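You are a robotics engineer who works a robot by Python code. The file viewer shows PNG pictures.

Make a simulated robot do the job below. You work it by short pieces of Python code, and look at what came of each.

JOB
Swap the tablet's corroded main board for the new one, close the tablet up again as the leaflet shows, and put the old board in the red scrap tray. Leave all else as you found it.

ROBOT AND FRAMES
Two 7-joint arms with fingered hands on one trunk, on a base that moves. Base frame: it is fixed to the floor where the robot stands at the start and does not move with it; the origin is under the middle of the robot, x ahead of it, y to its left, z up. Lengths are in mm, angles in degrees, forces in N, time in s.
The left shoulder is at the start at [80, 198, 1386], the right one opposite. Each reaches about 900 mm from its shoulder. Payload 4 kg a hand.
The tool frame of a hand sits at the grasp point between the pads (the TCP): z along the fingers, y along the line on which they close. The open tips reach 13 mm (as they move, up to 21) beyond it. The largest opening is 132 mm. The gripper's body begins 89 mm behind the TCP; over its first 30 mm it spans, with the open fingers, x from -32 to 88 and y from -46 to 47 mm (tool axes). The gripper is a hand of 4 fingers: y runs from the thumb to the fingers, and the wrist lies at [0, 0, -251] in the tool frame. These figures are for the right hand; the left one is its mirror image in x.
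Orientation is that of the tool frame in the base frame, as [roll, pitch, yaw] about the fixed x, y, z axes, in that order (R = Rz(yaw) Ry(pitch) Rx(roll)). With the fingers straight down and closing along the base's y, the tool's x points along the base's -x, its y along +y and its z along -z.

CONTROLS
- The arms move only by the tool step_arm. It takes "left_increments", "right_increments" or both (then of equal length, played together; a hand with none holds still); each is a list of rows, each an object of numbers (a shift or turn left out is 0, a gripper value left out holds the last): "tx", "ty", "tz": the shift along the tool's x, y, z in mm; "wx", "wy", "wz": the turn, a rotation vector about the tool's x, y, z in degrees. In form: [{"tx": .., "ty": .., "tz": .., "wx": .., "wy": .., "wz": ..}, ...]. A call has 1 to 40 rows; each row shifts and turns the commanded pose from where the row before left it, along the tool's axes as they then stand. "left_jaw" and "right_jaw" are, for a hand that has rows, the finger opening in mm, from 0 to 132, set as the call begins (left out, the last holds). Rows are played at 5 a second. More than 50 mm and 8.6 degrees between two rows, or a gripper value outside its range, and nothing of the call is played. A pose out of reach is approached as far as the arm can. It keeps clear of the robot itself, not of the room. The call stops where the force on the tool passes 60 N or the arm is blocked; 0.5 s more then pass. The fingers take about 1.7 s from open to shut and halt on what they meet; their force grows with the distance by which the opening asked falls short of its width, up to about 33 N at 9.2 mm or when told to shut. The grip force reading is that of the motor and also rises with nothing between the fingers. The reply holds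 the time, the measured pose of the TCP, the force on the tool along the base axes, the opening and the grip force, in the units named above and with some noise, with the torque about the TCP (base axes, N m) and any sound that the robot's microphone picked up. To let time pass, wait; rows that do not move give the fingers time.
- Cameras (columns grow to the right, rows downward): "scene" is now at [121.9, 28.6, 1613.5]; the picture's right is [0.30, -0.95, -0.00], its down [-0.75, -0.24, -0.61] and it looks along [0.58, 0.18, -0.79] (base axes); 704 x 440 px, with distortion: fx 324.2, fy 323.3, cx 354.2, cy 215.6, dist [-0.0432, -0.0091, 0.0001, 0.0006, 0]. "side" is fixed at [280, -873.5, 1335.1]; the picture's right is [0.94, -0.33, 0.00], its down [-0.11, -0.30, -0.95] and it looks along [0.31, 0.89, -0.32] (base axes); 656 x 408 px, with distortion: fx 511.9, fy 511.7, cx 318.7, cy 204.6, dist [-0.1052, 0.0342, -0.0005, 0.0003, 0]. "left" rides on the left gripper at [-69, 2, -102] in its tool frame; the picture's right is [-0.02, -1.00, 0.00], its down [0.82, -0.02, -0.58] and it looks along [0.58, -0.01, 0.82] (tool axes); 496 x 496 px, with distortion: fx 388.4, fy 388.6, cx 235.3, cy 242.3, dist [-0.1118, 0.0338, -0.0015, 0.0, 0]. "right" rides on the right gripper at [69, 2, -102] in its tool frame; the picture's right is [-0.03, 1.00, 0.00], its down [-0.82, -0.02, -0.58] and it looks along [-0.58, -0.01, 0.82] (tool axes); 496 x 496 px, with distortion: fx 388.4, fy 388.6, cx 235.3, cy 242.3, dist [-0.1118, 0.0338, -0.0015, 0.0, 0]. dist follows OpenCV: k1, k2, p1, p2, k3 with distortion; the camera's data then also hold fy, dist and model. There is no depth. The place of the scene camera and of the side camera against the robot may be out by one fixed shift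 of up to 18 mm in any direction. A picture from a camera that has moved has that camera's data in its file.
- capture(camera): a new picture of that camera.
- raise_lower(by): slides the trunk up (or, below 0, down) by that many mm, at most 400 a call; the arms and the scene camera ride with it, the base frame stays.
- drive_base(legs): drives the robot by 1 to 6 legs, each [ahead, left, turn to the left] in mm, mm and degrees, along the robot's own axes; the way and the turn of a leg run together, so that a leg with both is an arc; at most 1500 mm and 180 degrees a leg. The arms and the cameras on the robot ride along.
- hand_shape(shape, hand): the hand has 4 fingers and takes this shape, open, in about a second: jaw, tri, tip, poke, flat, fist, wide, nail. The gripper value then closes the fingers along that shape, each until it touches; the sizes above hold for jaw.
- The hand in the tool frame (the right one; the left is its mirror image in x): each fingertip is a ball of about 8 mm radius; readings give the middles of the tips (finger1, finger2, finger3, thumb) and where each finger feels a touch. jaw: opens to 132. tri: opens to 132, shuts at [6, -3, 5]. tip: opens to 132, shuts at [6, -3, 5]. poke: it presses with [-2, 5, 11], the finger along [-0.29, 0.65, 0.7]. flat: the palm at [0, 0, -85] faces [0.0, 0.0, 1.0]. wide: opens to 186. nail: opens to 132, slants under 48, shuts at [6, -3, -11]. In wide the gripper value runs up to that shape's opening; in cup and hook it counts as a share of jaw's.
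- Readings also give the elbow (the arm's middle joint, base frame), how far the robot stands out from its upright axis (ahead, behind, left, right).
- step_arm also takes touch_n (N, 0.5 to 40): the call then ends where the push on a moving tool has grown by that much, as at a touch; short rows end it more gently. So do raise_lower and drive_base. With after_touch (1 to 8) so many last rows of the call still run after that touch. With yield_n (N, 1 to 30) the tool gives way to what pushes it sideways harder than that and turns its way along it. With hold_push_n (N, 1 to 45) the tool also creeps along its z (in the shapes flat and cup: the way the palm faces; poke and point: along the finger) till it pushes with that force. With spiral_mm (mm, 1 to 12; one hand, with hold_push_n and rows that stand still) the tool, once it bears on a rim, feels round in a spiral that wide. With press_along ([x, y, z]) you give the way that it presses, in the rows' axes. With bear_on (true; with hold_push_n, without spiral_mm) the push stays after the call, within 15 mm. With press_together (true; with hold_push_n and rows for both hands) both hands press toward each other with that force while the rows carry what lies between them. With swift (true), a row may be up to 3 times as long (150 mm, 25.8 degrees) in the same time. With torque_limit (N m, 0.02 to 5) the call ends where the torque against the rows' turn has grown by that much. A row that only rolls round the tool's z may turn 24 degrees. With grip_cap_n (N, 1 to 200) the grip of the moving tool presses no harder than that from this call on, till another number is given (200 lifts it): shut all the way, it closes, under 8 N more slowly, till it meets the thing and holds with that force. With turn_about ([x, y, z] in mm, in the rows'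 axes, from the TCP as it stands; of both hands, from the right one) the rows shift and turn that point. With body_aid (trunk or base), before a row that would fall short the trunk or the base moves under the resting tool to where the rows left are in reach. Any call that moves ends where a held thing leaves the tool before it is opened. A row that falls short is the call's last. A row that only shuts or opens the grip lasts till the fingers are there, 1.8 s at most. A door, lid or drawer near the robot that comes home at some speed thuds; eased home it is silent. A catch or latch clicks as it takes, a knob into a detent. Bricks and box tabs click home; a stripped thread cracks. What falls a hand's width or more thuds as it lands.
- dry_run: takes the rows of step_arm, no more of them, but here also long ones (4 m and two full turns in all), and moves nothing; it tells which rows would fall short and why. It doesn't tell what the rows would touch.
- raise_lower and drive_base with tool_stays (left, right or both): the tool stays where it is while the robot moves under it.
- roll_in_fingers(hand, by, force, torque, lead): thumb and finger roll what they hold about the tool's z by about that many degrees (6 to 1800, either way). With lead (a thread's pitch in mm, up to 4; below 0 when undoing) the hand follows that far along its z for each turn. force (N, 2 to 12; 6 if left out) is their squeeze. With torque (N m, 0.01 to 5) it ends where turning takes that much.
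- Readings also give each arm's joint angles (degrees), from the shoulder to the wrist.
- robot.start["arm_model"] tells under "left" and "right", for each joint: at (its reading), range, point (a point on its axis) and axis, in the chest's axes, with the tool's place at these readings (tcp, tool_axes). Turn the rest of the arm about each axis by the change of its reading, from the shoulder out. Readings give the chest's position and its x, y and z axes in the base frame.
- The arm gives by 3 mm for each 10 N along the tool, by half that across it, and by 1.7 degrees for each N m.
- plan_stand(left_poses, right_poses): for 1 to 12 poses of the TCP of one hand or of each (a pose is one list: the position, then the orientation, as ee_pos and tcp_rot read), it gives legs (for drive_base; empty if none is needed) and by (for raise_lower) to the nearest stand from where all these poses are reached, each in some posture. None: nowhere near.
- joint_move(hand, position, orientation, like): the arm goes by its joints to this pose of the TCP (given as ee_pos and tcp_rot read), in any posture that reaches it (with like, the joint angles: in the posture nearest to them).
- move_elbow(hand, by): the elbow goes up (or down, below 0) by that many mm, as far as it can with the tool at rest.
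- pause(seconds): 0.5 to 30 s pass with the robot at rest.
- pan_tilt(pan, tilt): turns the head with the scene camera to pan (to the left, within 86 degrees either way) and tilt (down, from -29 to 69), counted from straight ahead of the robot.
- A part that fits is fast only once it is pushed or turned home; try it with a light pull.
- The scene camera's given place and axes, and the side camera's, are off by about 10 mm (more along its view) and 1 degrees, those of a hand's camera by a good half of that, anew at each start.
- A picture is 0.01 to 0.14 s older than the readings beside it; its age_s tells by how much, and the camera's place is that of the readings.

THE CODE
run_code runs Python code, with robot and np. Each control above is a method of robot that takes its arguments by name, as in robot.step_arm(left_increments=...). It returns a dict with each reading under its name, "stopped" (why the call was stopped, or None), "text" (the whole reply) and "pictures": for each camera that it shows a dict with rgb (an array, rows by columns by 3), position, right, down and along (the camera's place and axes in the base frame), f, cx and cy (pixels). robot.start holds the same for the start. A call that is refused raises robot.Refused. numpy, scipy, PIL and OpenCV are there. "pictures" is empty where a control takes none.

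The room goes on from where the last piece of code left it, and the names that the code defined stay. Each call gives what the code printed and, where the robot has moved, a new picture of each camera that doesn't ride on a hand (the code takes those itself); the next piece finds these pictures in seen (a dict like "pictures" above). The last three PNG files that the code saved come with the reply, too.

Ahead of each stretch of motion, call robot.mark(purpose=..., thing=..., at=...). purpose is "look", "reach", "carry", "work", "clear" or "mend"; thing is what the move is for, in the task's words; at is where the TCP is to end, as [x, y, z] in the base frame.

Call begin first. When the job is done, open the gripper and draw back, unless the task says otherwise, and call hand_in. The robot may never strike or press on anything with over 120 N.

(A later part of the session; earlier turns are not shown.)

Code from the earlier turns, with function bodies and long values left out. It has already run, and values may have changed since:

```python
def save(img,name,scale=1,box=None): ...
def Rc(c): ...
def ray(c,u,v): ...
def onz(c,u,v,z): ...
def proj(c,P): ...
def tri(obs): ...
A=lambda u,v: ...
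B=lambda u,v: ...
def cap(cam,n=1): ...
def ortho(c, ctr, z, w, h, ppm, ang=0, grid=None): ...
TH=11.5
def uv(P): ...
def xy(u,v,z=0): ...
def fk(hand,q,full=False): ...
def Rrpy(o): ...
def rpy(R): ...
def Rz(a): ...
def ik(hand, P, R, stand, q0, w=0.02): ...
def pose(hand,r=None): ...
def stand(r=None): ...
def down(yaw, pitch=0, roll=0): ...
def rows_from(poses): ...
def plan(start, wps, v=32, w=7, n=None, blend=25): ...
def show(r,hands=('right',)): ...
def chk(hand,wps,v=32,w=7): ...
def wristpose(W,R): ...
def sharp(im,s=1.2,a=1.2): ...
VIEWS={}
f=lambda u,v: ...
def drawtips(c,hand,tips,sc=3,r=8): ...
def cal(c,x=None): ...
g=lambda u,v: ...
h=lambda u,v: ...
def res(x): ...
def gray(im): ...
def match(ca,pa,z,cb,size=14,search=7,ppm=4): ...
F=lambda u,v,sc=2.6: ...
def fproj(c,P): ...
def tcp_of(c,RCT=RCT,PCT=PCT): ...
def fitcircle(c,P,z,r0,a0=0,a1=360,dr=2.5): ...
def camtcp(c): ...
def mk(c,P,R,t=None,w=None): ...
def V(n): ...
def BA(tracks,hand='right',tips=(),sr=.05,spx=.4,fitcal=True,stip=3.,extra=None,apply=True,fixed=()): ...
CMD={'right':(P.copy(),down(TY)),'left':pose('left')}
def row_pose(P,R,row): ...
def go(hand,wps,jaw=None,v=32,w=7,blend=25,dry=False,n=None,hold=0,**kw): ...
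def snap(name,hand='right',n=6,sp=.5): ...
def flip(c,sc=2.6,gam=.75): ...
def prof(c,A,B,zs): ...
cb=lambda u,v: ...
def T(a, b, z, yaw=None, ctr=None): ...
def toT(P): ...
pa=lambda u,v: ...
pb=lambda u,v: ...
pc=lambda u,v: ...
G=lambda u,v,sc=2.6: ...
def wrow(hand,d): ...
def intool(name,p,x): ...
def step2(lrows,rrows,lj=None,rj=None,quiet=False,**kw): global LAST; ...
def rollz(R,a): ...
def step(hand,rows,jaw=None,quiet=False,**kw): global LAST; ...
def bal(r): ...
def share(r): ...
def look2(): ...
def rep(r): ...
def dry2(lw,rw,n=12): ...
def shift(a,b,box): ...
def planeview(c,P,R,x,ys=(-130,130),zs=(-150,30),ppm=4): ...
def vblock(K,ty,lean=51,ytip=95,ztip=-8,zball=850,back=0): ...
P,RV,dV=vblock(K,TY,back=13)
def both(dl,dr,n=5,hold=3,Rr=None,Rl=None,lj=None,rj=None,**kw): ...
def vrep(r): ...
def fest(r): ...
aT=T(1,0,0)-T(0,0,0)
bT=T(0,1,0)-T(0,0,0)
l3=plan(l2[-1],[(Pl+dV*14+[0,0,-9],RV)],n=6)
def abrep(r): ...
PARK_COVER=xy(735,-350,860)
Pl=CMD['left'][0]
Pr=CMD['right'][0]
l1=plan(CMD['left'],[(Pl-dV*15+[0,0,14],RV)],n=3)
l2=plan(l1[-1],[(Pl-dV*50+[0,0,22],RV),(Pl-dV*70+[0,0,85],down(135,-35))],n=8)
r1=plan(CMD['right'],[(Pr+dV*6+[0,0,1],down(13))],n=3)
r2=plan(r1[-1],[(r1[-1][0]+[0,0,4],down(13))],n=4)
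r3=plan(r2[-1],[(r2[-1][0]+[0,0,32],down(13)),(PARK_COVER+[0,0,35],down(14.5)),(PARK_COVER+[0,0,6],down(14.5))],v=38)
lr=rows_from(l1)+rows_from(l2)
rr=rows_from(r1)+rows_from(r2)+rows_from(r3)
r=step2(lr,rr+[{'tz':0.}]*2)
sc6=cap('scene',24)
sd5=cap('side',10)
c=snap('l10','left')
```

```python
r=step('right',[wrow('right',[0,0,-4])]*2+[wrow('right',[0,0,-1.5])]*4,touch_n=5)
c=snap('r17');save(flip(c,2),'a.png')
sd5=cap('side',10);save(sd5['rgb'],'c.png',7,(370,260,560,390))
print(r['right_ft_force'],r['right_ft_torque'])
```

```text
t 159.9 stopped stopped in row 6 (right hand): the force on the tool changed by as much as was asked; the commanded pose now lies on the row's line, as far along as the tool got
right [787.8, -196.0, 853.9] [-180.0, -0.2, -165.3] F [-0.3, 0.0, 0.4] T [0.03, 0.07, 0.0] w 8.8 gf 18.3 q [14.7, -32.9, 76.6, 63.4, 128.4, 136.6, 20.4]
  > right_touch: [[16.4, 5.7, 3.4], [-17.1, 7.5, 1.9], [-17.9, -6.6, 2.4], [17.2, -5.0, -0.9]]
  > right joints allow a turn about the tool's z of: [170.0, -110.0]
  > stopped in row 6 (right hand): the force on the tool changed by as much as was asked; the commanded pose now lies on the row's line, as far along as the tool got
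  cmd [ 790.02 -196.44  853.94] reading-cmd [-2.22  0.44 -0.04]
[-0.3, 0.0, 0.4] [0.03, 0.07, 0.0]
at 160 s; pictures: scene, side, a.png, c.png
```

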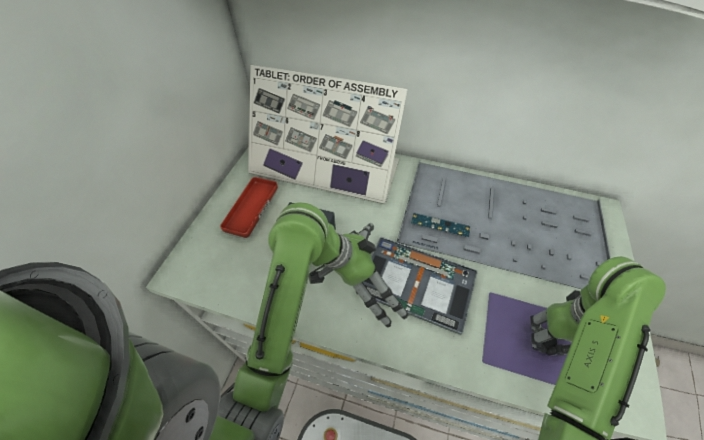

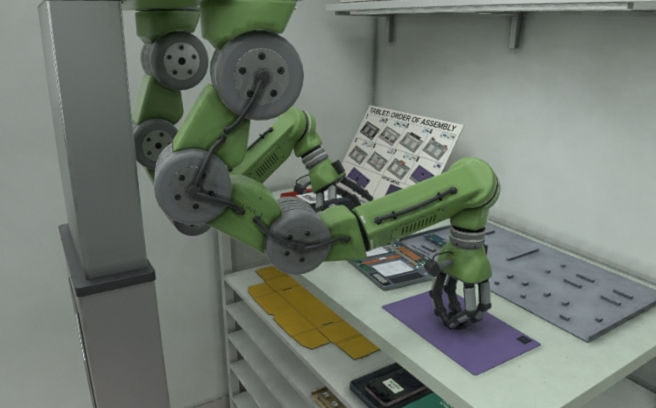

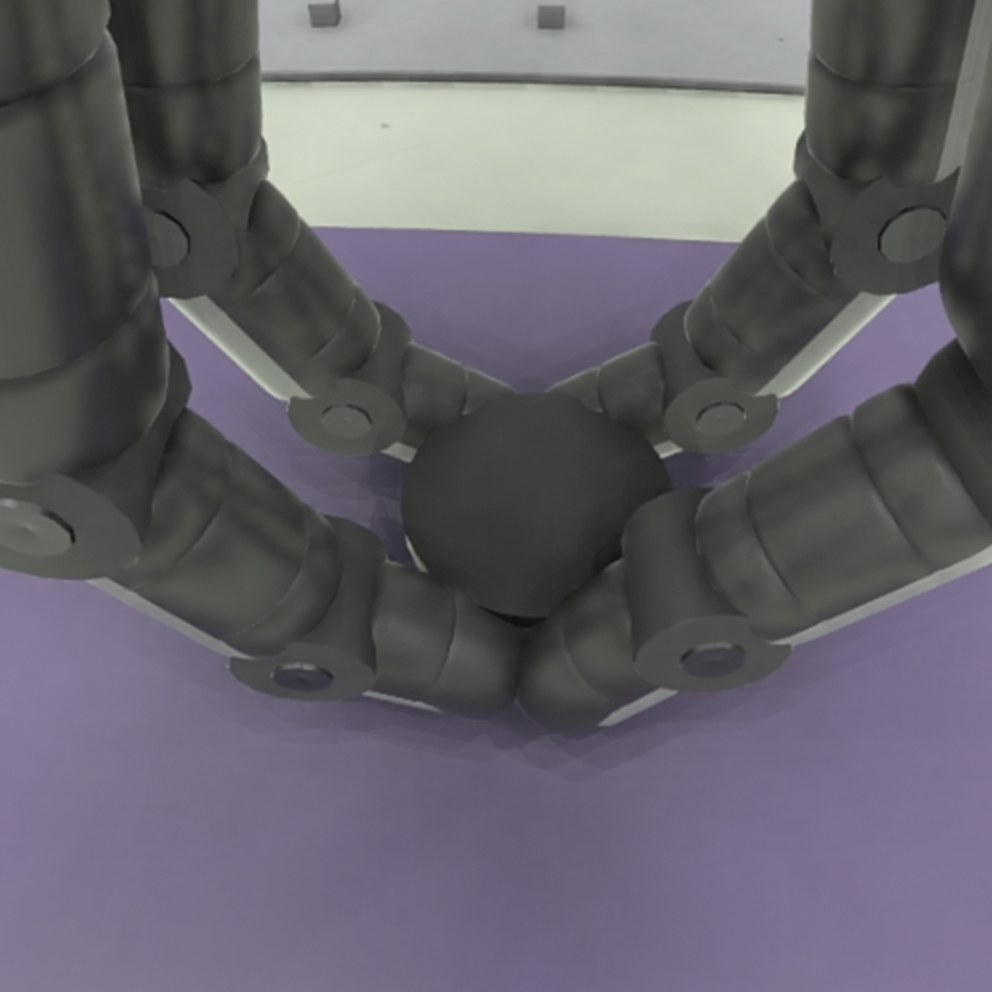

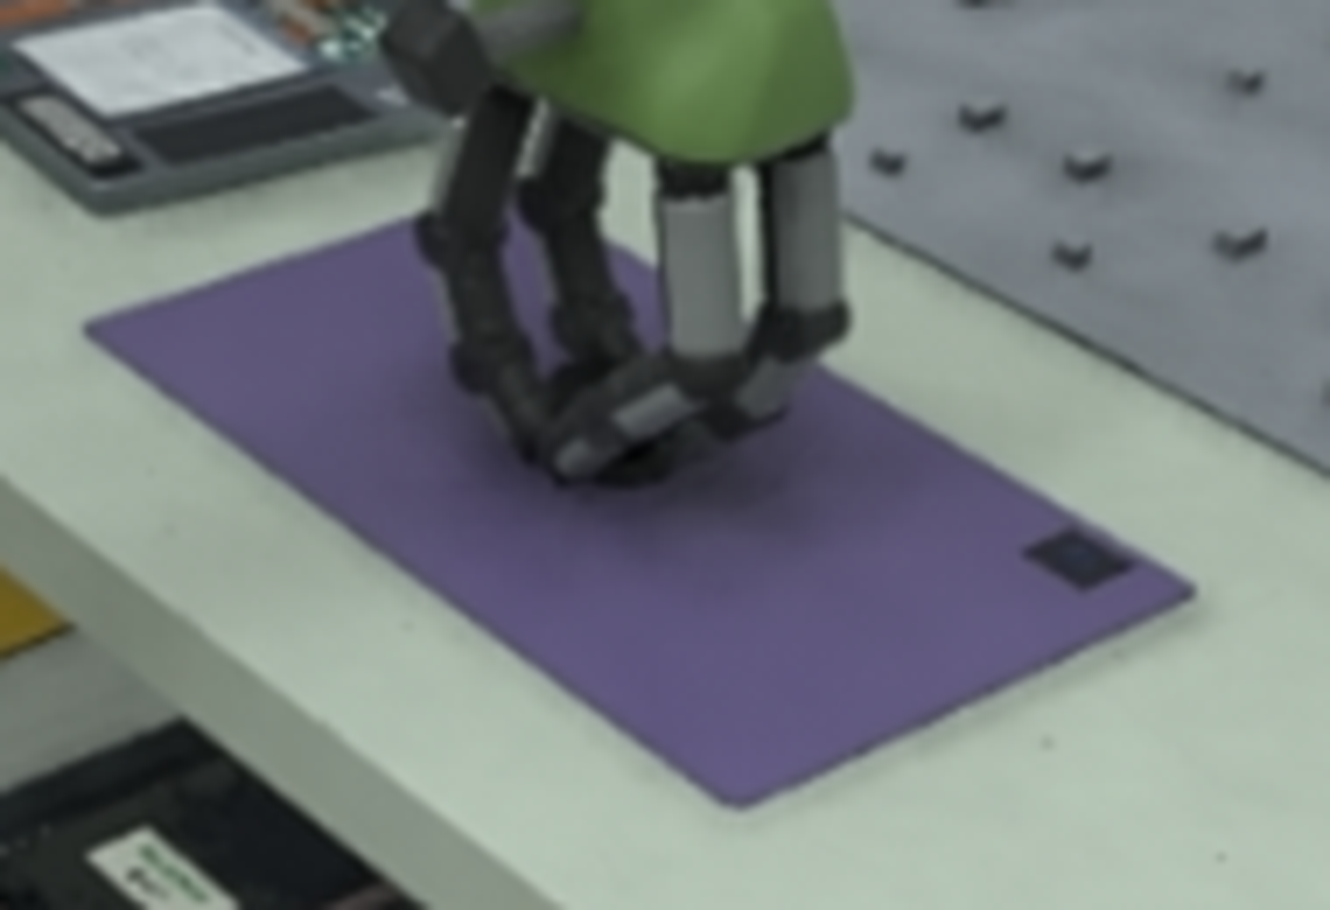

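```python
COVER_GRIP=(CMD['right'][0].copy(),CMD['right'][1].copy());VIEWS['cov_park']=VIEWS['r17']
robot.mark(purpose='clear',thing='back cover',at=list(xy(750,-320,915)))
Pr=CMD['right'][0]
p1=plan(CMD['right'],[(Pr+[0,0,5.5],down(14.5))],n=2)
p2=plan(p1[-1],[(Pr+[0,0,35],down(14.5)),(xy(750,-320,915),down(32))],n=5)
r=step('right',rows_from(p1)+rows_from(p2),jaw=60,grip_cap_n=200)
r=robot.hand_shape(shape='nail',hand='right');LAST=r;print(r['right_fingertips'],r['right_grip_width'])
TY=5.8;TC=xy(789,-70)[:2]
robot.mark(purpose='reach',thing='copper plate',at=list(xy(855,-75,870)))
r=go('right',[(xy(795,-190,935),down(TY+90))],w=8)
c=snap('i1',n=10);save(sharp(c['rgb'][::-1,::-1]),'a.png',3)
sd5=cap('side',10);save(sd5['rgb'],'c.png',7,(330,160,530,320))
```

```text
t 161.7 stopped None
right [797.6, -163.0, 913.5] [-179.6, 0.1, -147.7] F [-0.3, 0.1, -0.8] T [-0.01, 0.0, -0.01] w 61.9 gf 0.1 q [9.4, -34.2, 89.4, 57.6, 120.0, 147.4, 0.0]
  > right_touch: [[15.3, 35.7, 4.8], [-15.3, 37.1, 6.5], -, -]
  > right joints allow a turn about the tool's z of: [180.0, -170.0]
  cmd [ 798.74 -164.05  915.  ] reading-cmd [-1.14  1.05 -1.5 ]
[[17.5, 74.3, 5.7], [-18.5, 73.3, 6.3], [-18.3, -72.1, 5.1], [17.8, -72.9, 6.6]] 126.8
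t 165.1 stopped None
right [815.5, -26.9, 934.6] [-179.9, 0.1, -83.9] F [0.4, 0.2, 0.0] T [0.0, 0.03, -0.01] w 132.1 gf 0.0 q [-9.8, -20.7, 89.5, 44.0, 120.2, 147.6, -44.7]
  > right joints allow a turn about the tool's z of: [230.0, -130.0]
  cmd [816.92 -27.69 935.  ] reading-cmd [-1.42  0.79 -0.4 ]
at 165 s; pictures: scene, side, a.png, c.png
```

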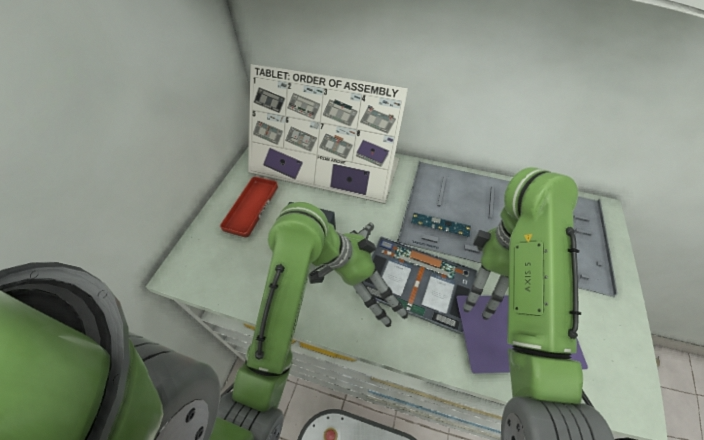

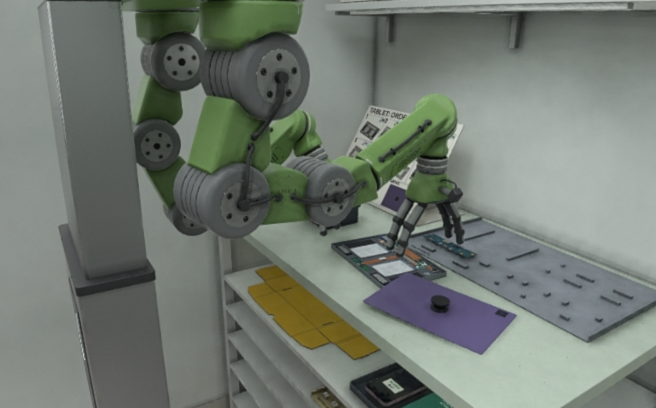

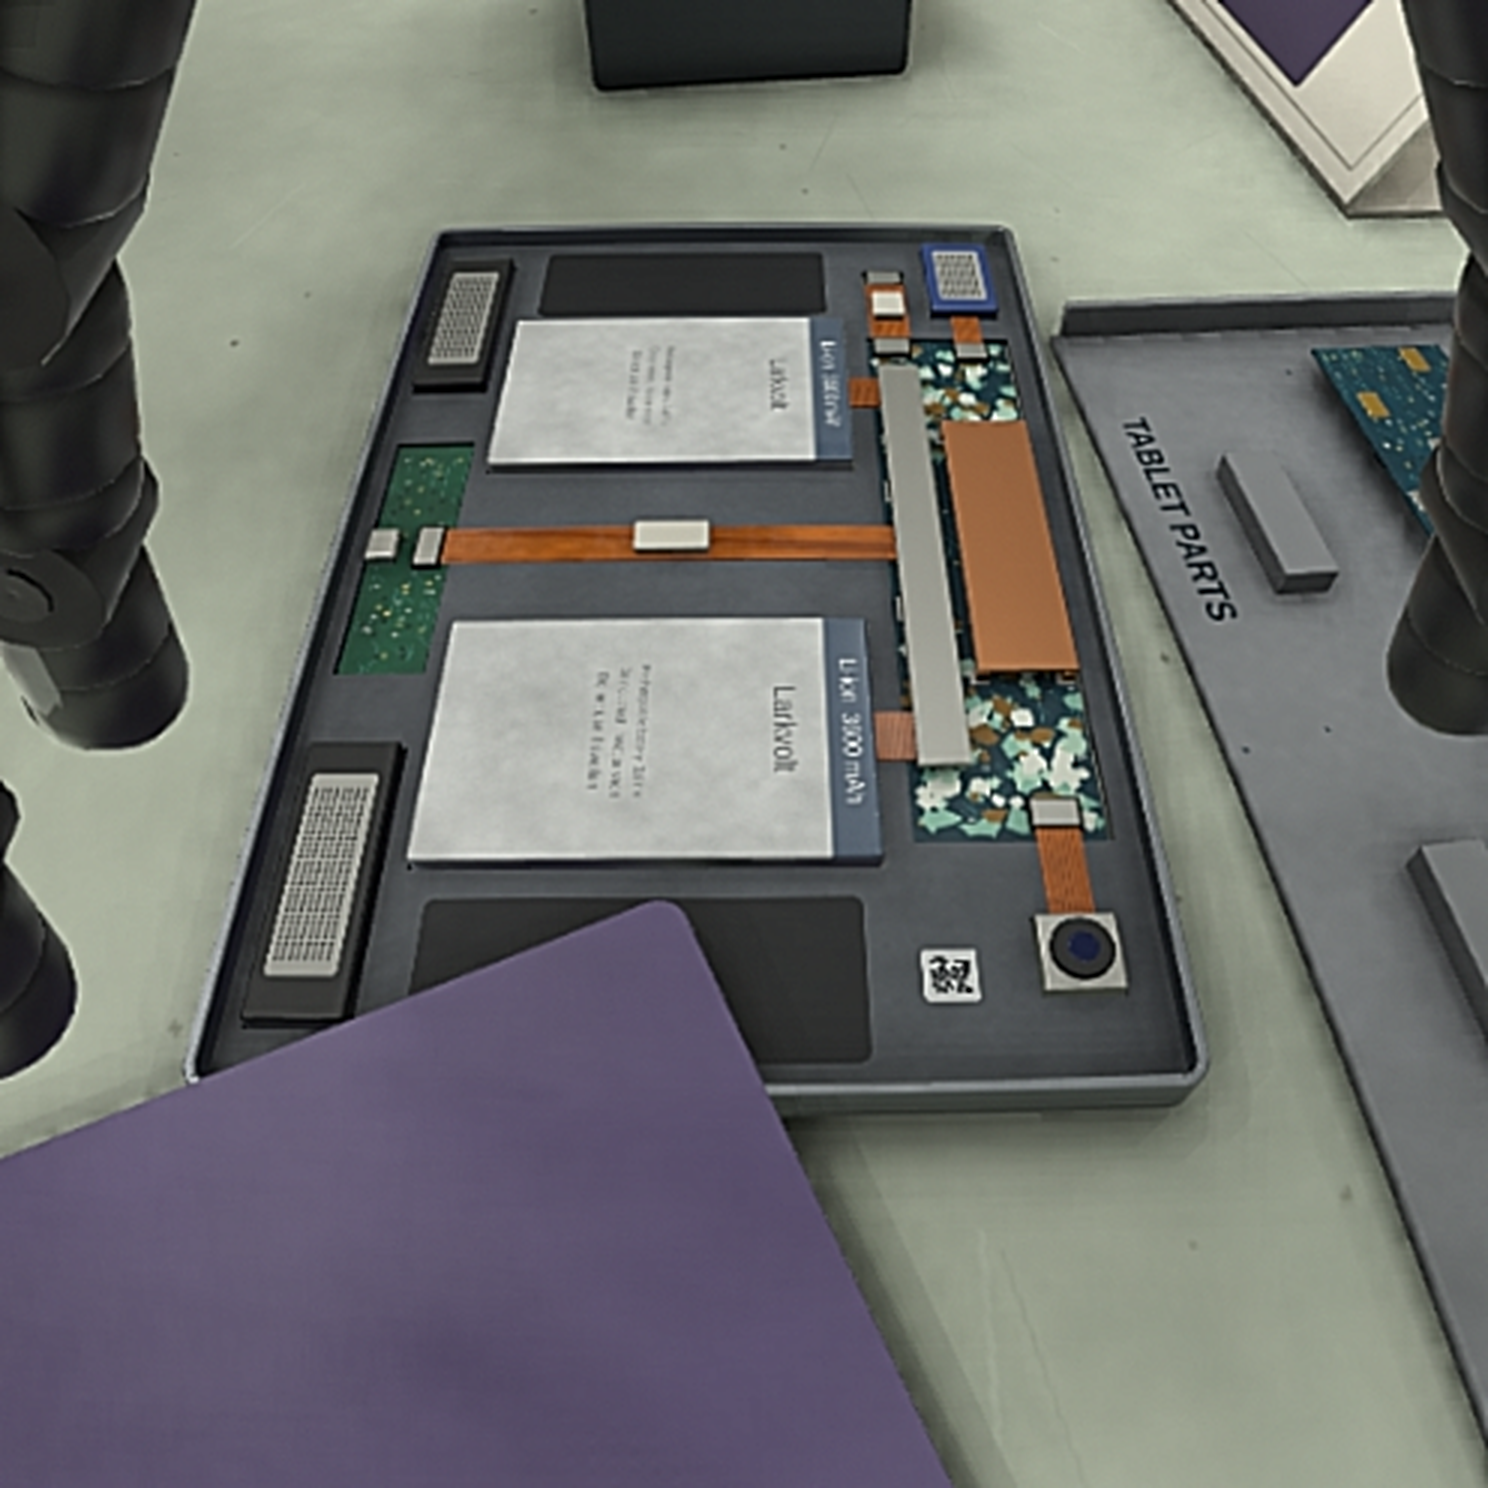

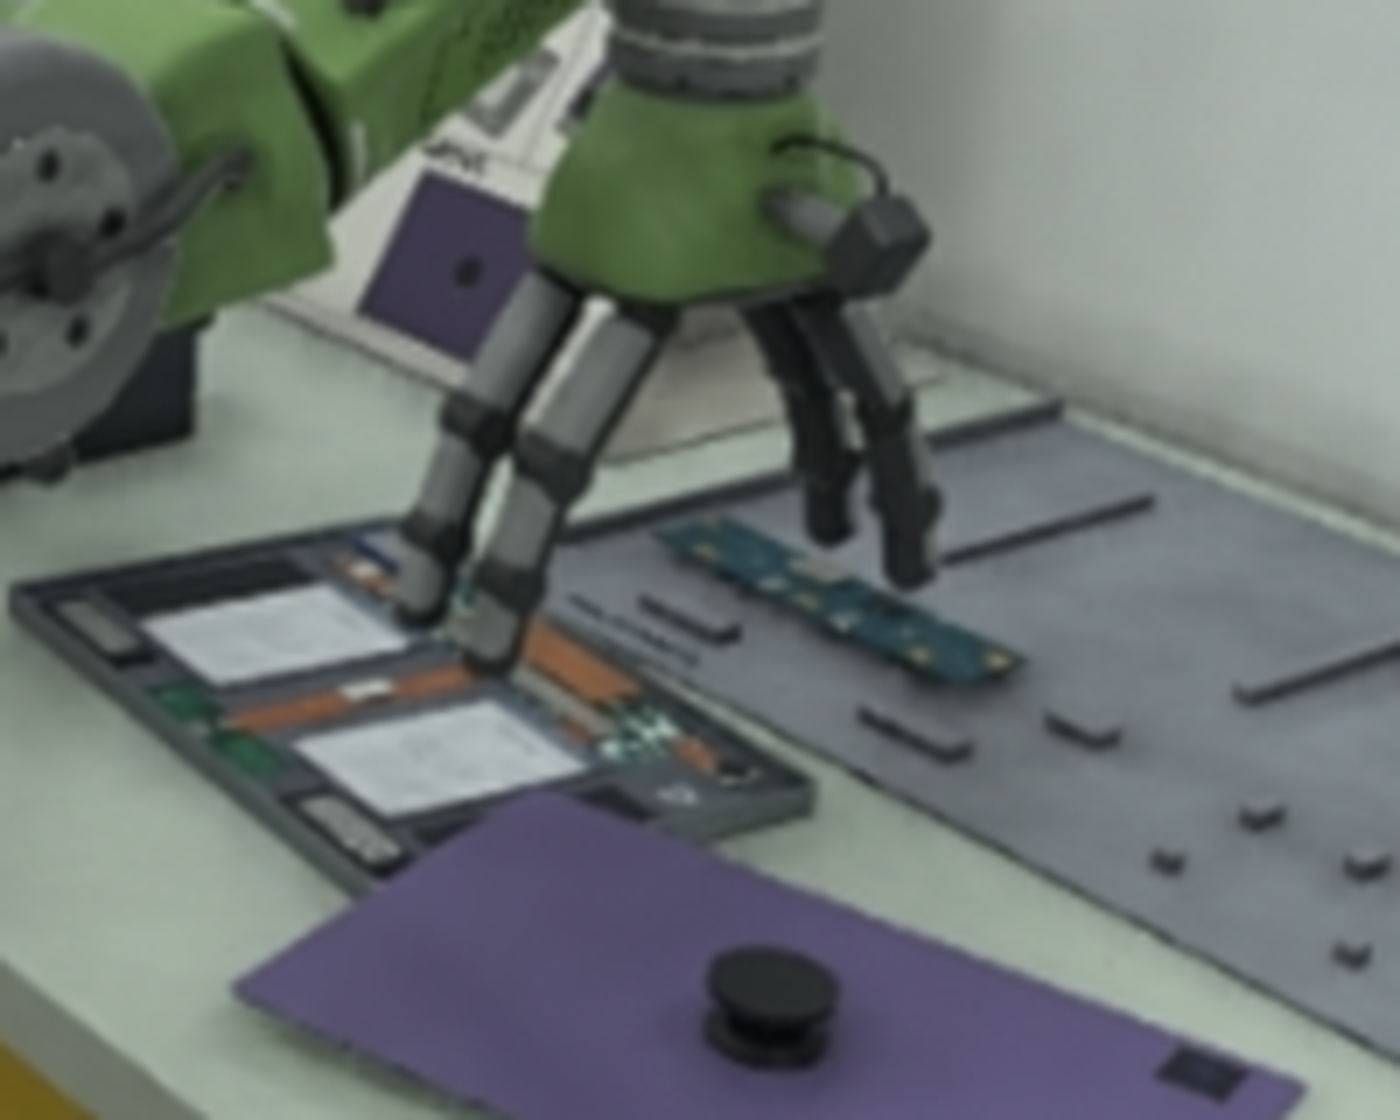

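```python
print(LAST['text'][-900:]);print([k for k in LAST.keys()])
c=V('i1')
save(sharp(ortho(c,TC,848,270,190,5.5,ang=TY,grid=10)),'a.png')
sc7=cap('scene',24);save(ortho(sc7,xy(760,-200),846,560,340,2.5,ang=TH,grid=20),'b.png')
cl=snap('l11','left',n=10);save(sharp(flip(cl,2.8)[::-1,::-1]),'c.png')
```

```text
.5, -103.0, -13.4], [-17.8, -100.3, -13.9]]
left_joint angles: [-0.2, -20.5, 31.9, 116.5, 77.3, -131.2, -85.2]
left_elbow: [368.7, 215.5, 975.7]
right_ee_pos: [815.5, -26.9, 934.6]
right_tcp_rot: [-179.9, 0.1, -83.9]
right_ft_force: [0.4, 0.2, 0.0]
right_ft_torque: [0.0, 0.03, -0.01]
right_grip_width: 132.1
right_grip_force: 0.0
right_shape: nail
right_fingertips: [[18.1, 73.9, 4.5], [-18.5, 73.3, 6.3], [-18.0, -74.6, 5.1], [18.3, -73.7, 5.0]]
right_joint angles: [-9.8, -20.7, 89.5, 44.0, 120.2, 147.6, -44.7]
right_elbow: [536.6, -134.9, 1105.0]
right joints allow a turn about the tool's z of: [230.0, -130.0]
trunk travel left (down, up): [-698.0, 142.0]
robot x, y, heading: [319.0, 3.3, 11.5]
stands out: [567.0, 275.0, 275.0, 276.0]
chest position: [319.4, 4.2, 1286.7]
chest axes: [[0.9802, 0.1979, -0.0016], [-0.1979, 0.9802, -0.0002], [0.0016, 0.0005, 1.0]]
head pan, tilt: [17.4, 52.2]
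['stopped', 'text', 'time_s', 'left_ee_pos', 'left_tcp_rot', 'left_ft_force', 'left_ft_torque', 'left_grip_width', 'left_grip_force', 'left_shape', 'left_fingertips', 'left_joint angles', 'left_elbow', 'right_ee_pos', 'right_tcp_rot', 'right_ft_force', 'right_ft_torque', 'right_grip_width', 'right_grip_force', 'right_shape', 'right_fingertips', 'right_joint angles', 'right_elbow', "right joints allow a turn about the tool's z of", 'trunk travel left (down, up)', 'robot x, y, heading', 'stands out', 'chest position', 'chest axes', 'head pan, tilt', 'pictures']
at 165 s; pictures: a.png, b.png, c.png
```

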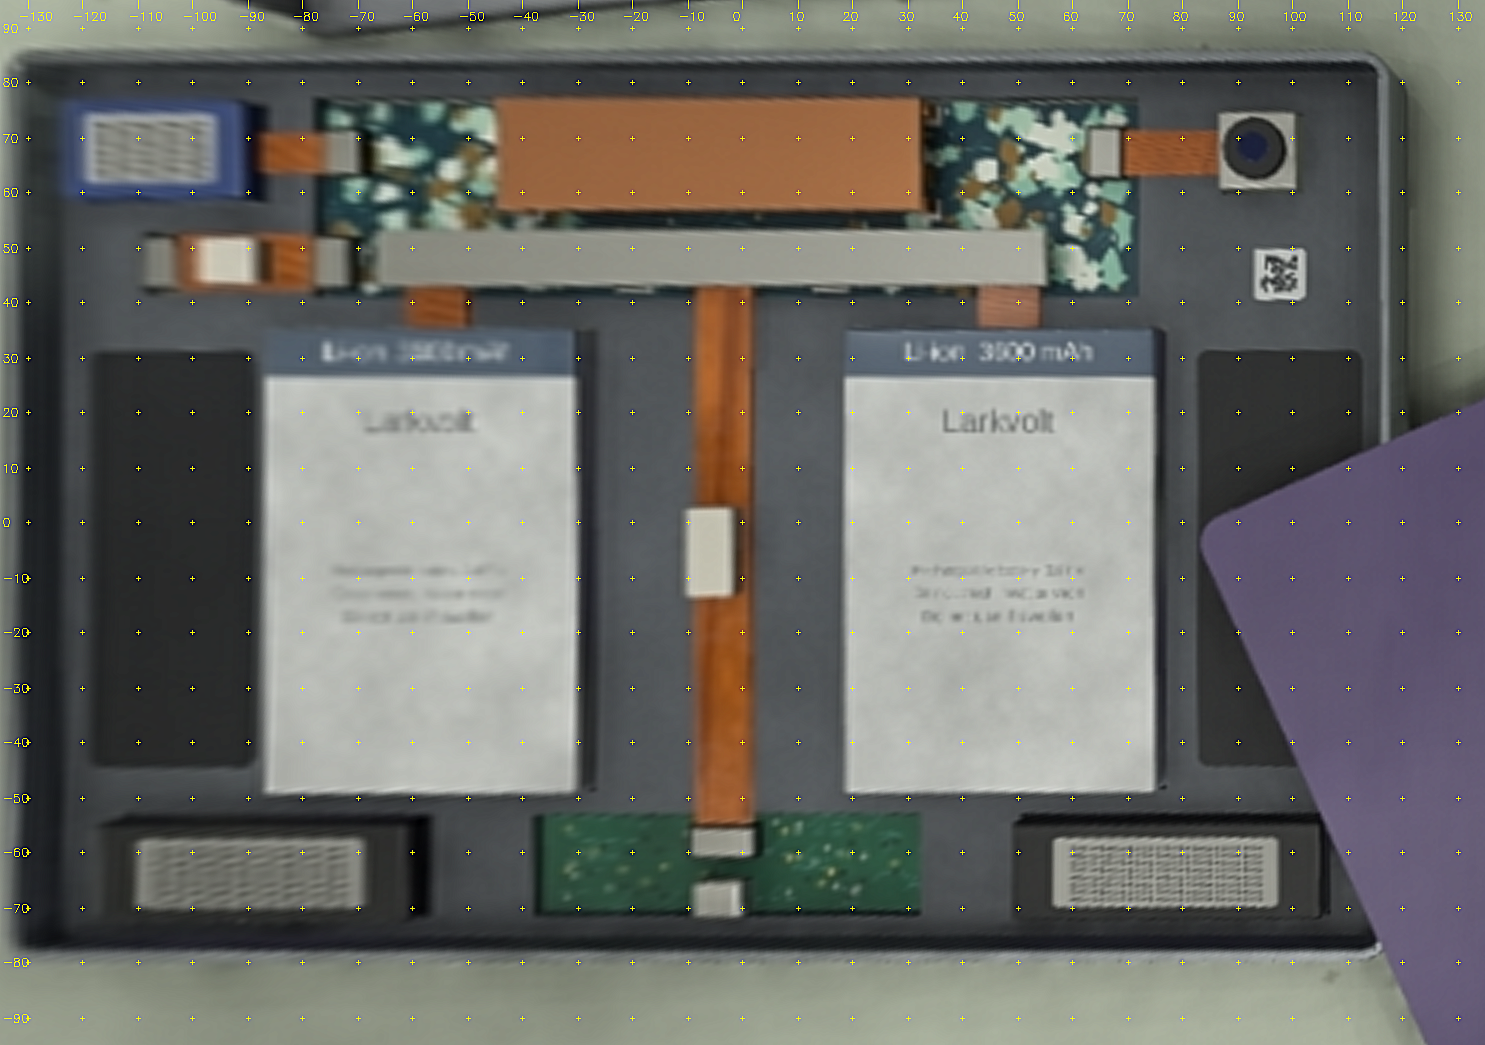

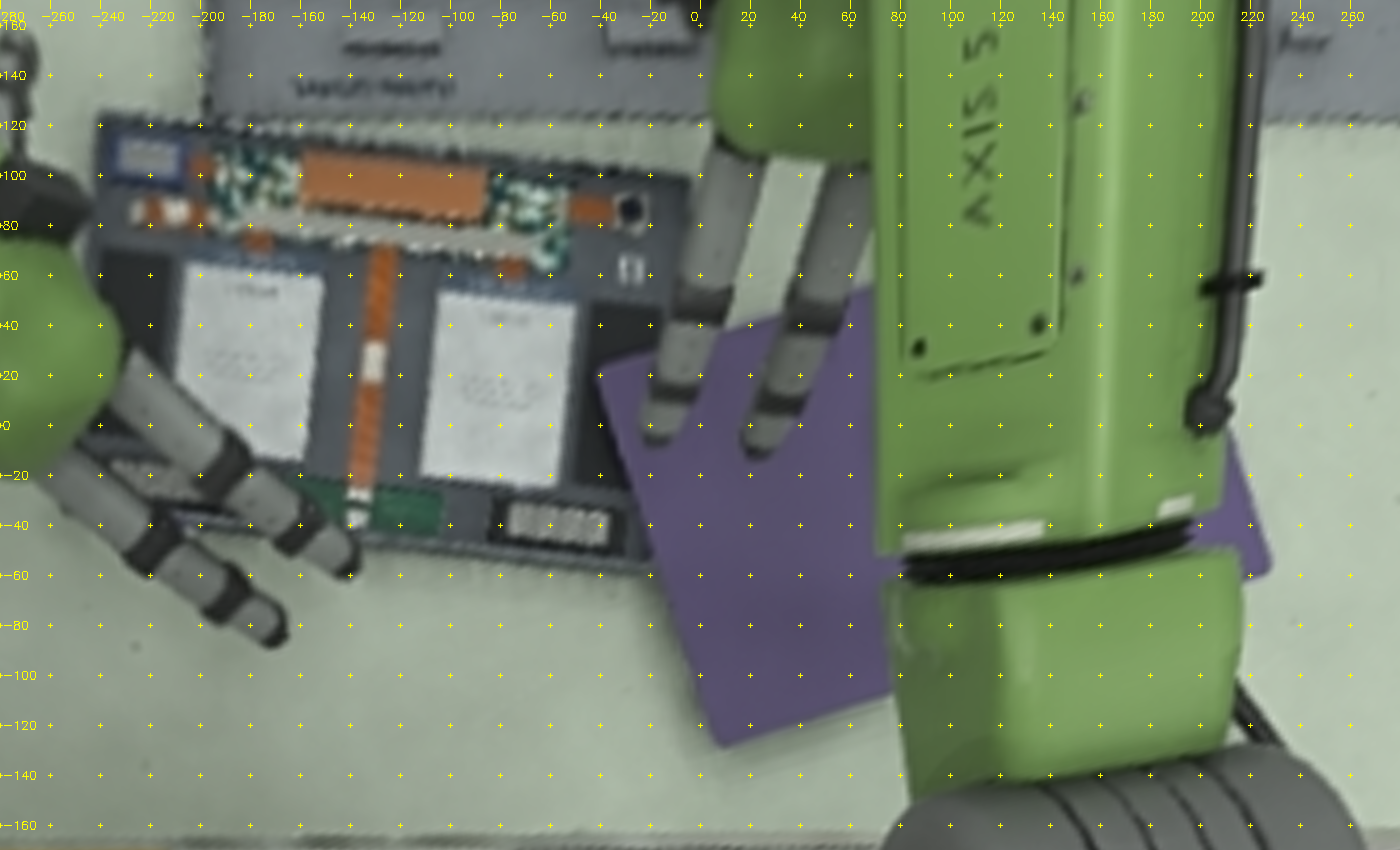

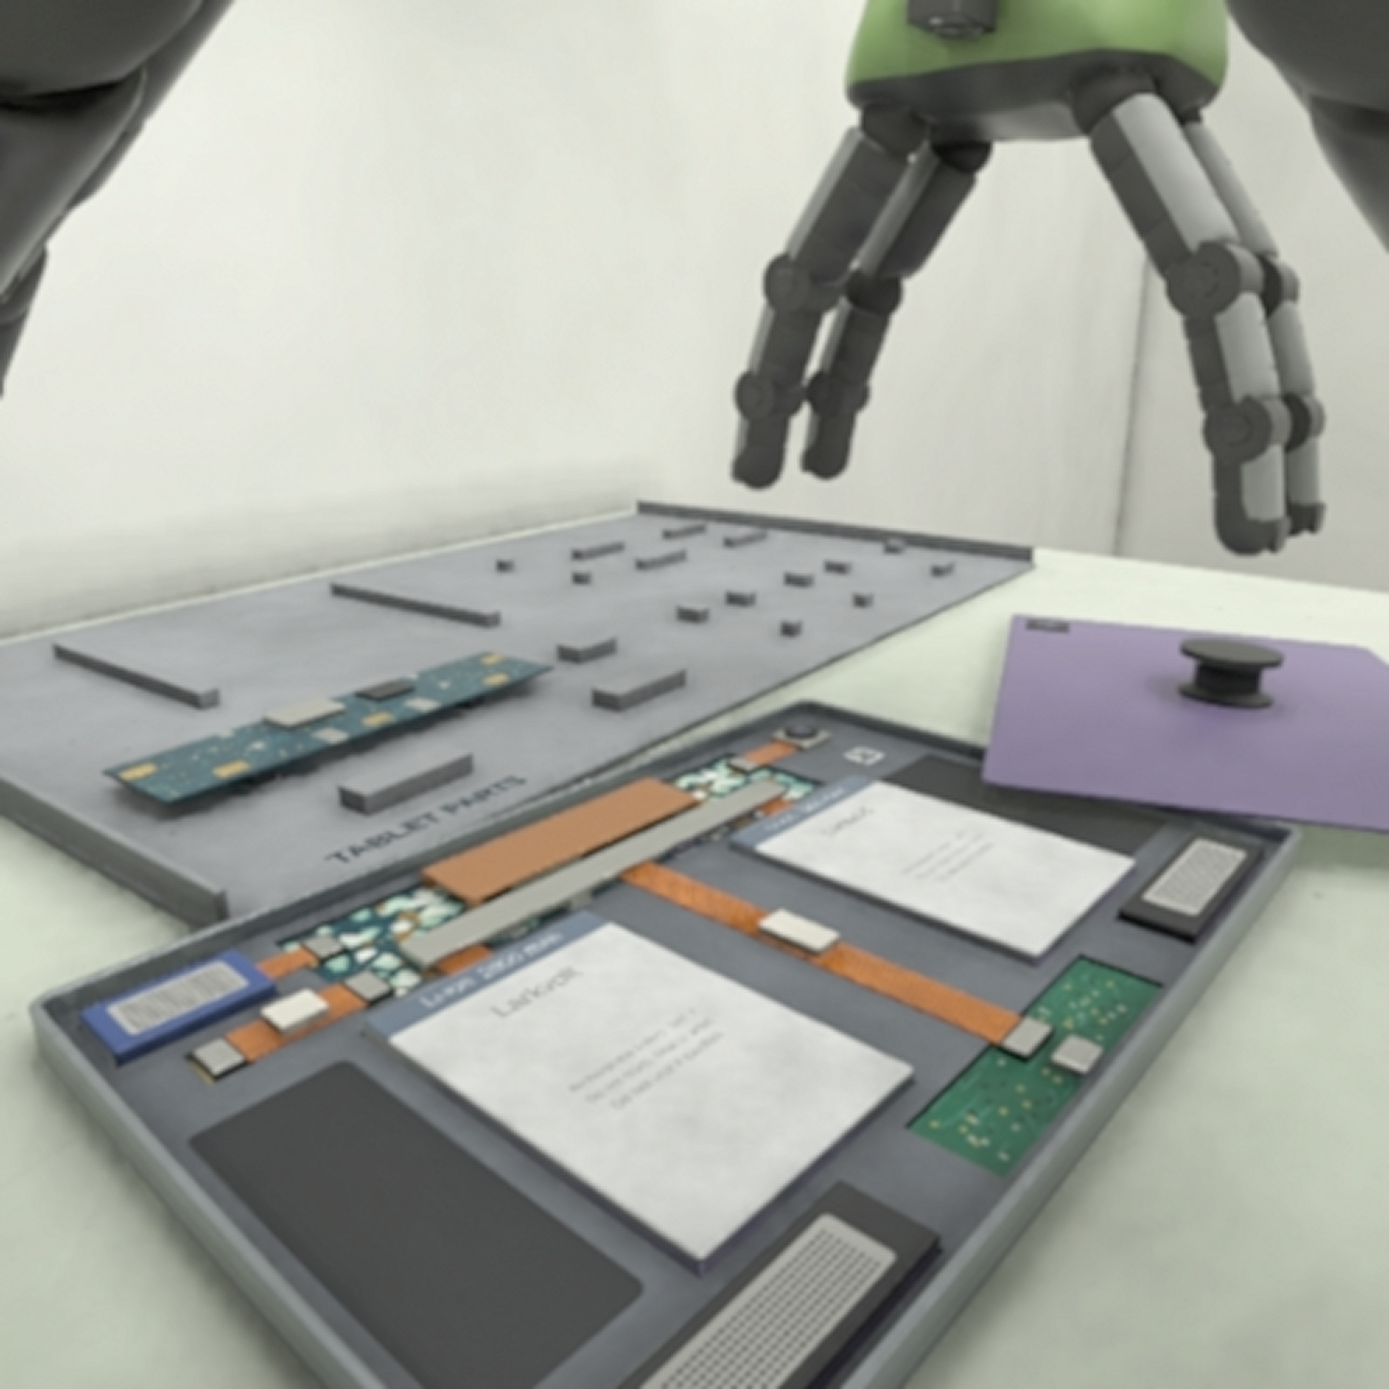

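```python
robot.mark(purpose='mend',thing='back cover',at=list(xy(814.5,-305,863.5)))
Rq=down(TH+88)
r=go('right',[(xy(812,-236,872),Rq),(xy(812,-250,866),Rq),(xy(812,-307,863.5),Rq)],v=22,blend=8)
sc7=cap('scene',12);save(ortho(sc7,xy(760,-200),846,560,340,2.5,ang=TH,grid=20),'b.png')
c=snap('i2',n=10);save(sharp(c['rgb'][::-1,::-1]),'a.png',2.5)
print(r.get('right_touch'))
```

```text
t 167.4 stopped None
right [856.6, -139.6, 863.8] [-179.7, 0.2, -80.4] F [1.6, -0.6, 0.3] T [0.03, -0.01, -0.02] w 132.1 gf 0.0 q [6.6, -16.6, 75.5, 46.4, 131.5, 132.6, -53.4]
  > right joints allow a turn about the tool's z of: [250.0, -120.0]
  cmd [ 856.9  -138.95  863.5 ] reading-cmd [-0.3  -0.65  0.3 ]
None
at 167 s; pictures: scene, side, b.png, a.png
```

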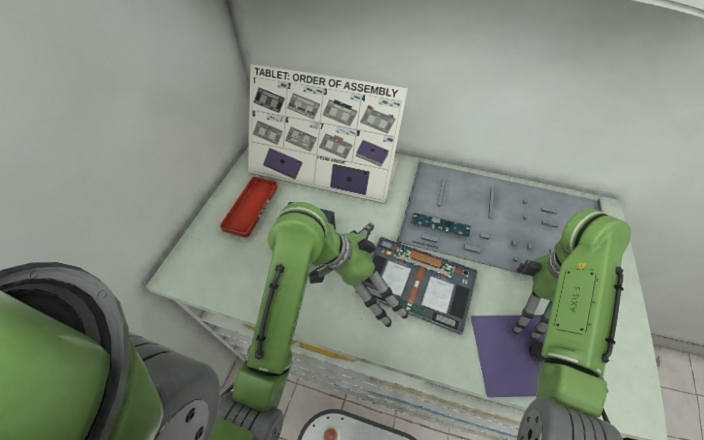

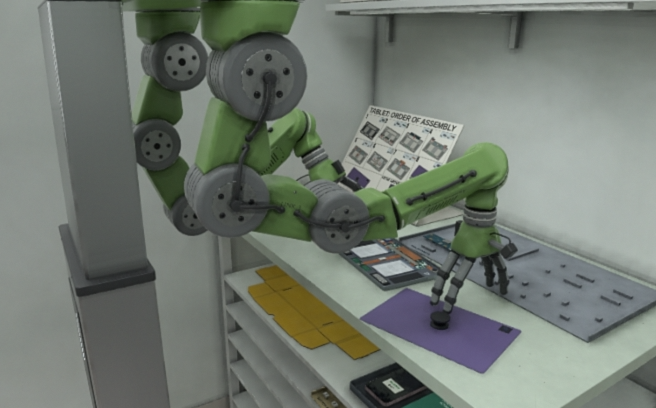

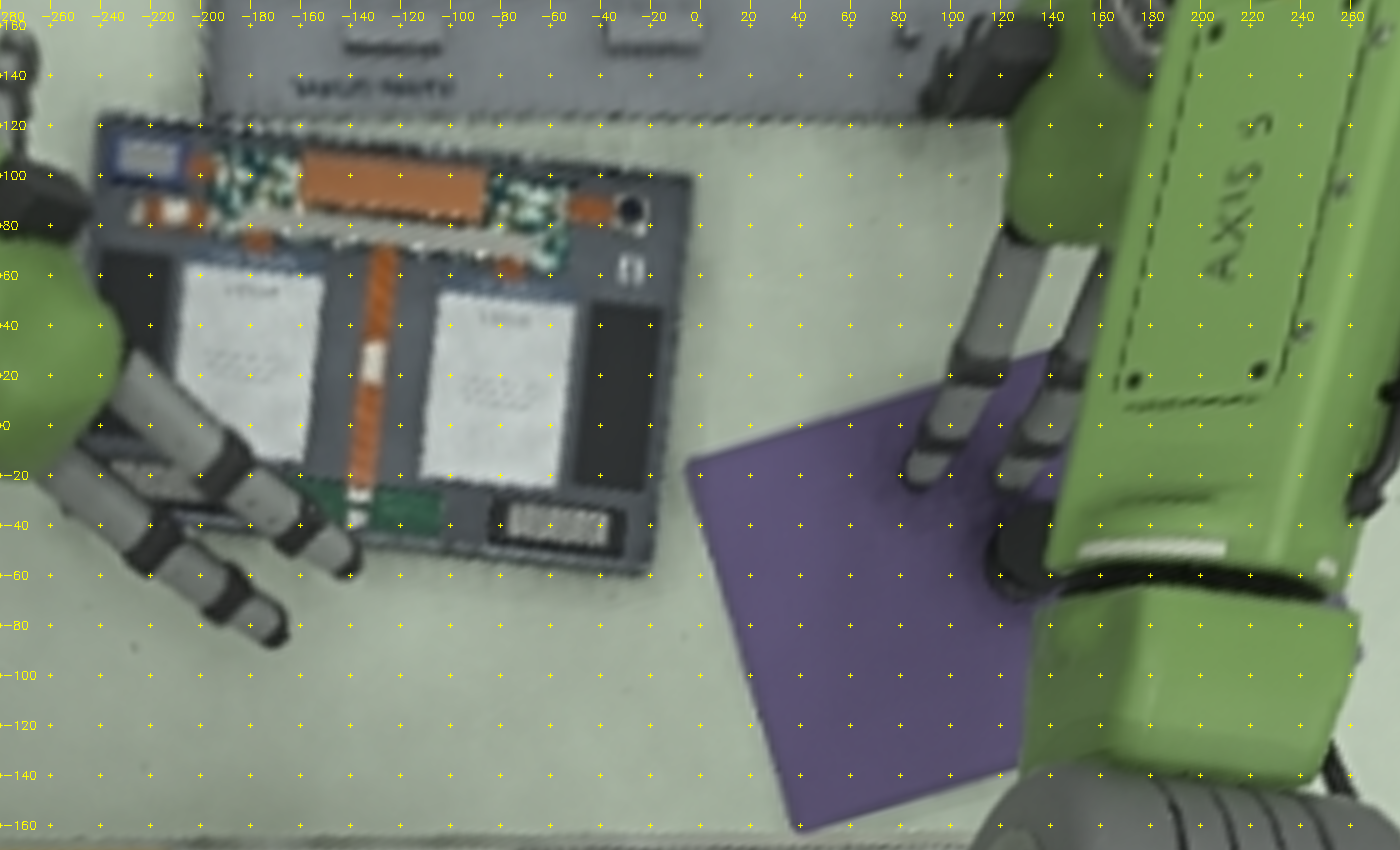

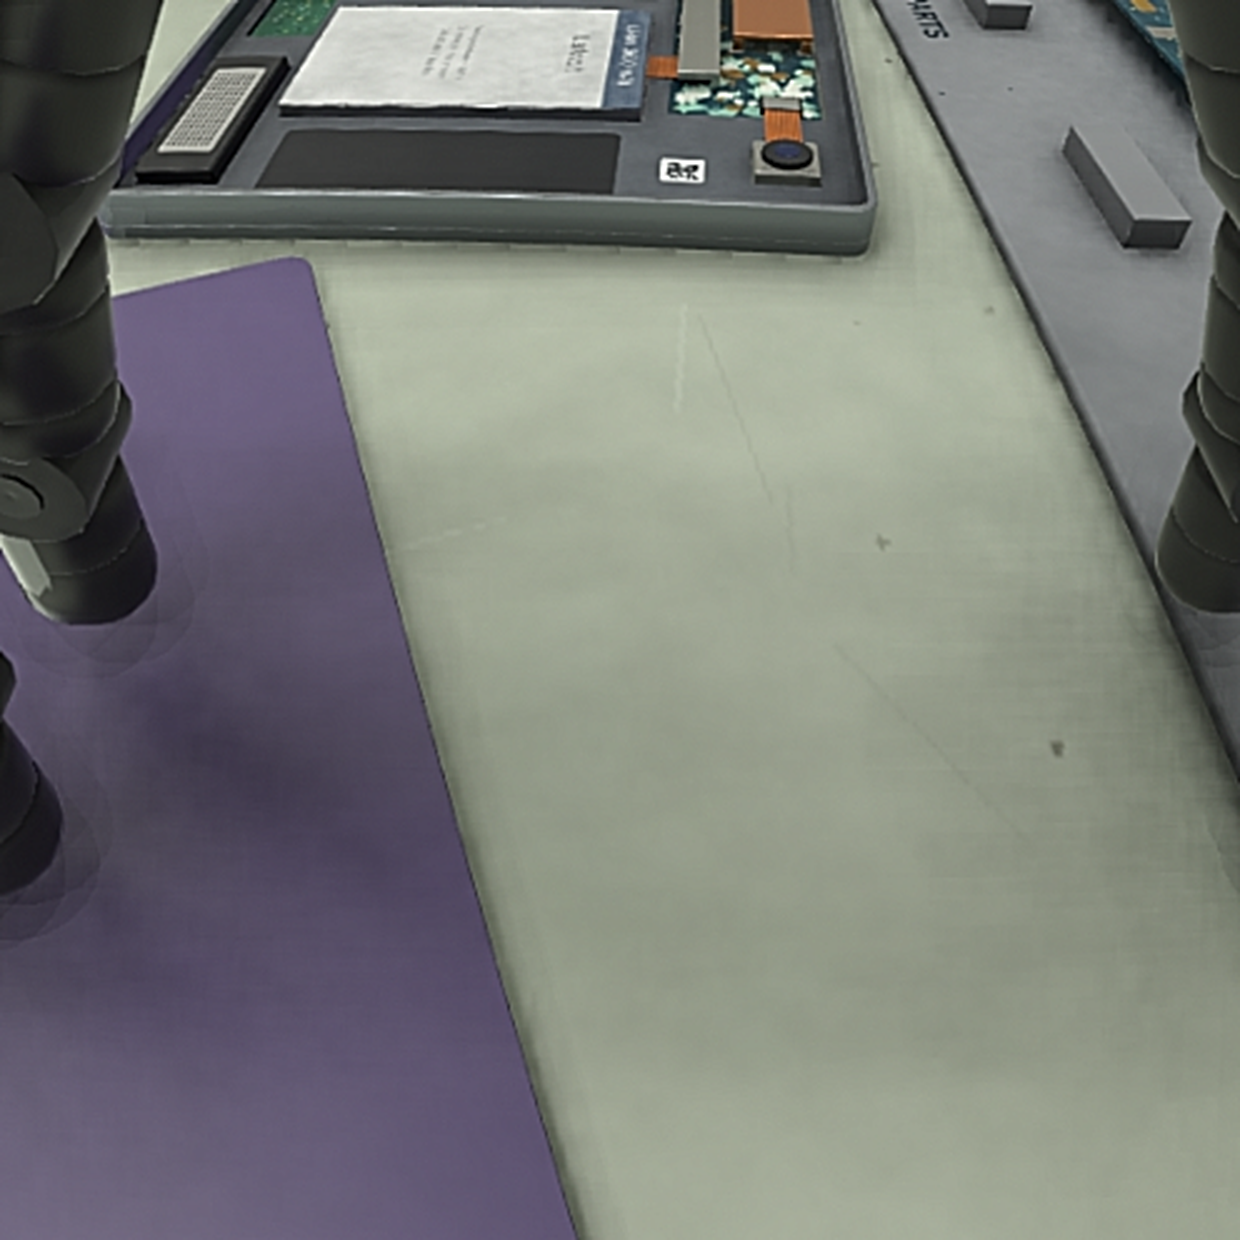

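```python
robot.mark(purpose='reach',thing='copper plate',at=list(T(-9,64,885)))
RB=down(TY+90)
r=go('right',[(xy(822,-290,892),down(TH+87)),(T(-9,64,888),RB)],jaw=32,hold=2)
print(r['right_fingertips'])
c=snap('i3',n=12);save(sharp(c['rgb'][::-1,::-1]),'a.png',3)
cl=snap('l12','left',n=10);save(sharp(flip(cl,2.8)[::-1,::-1]),'c.png')
sd5=cap('side',10);save(sd5['rgb'],'b.png',9,(345,175,485,295))
```

```text
t 170.3 stopped None
right [847.5, 106.7, 888.9] [-179.8, -0.2, -84.1] F [-0.2, -0.4, 1.5] T [0.01, -0.01, 0.04] w 31.1 gf 0.0 q [-23.0, 8.6, 58.3, 39.7, 129.1, 135.5, -22.3]
  > left_mean force: [-0.11, 0.21, -0.12]
  > right_mean force: [0.0, 0.12, -0.07]
  > right joints allow a turn about the tool's z of: [210.0, -160.0]
  cmd [849.88 104.13 888.  ] reading-cmd [-2.38  2.57  0.9 ]
[[17.8, 24.1, -10.8], [-18.1, 23.7, -11.6], [-18.4, -23.9, -10.5], [17.7, -24.3, -11.7]]
at 170 s; pictures: scene, side, a.png, c.png, b.png
```

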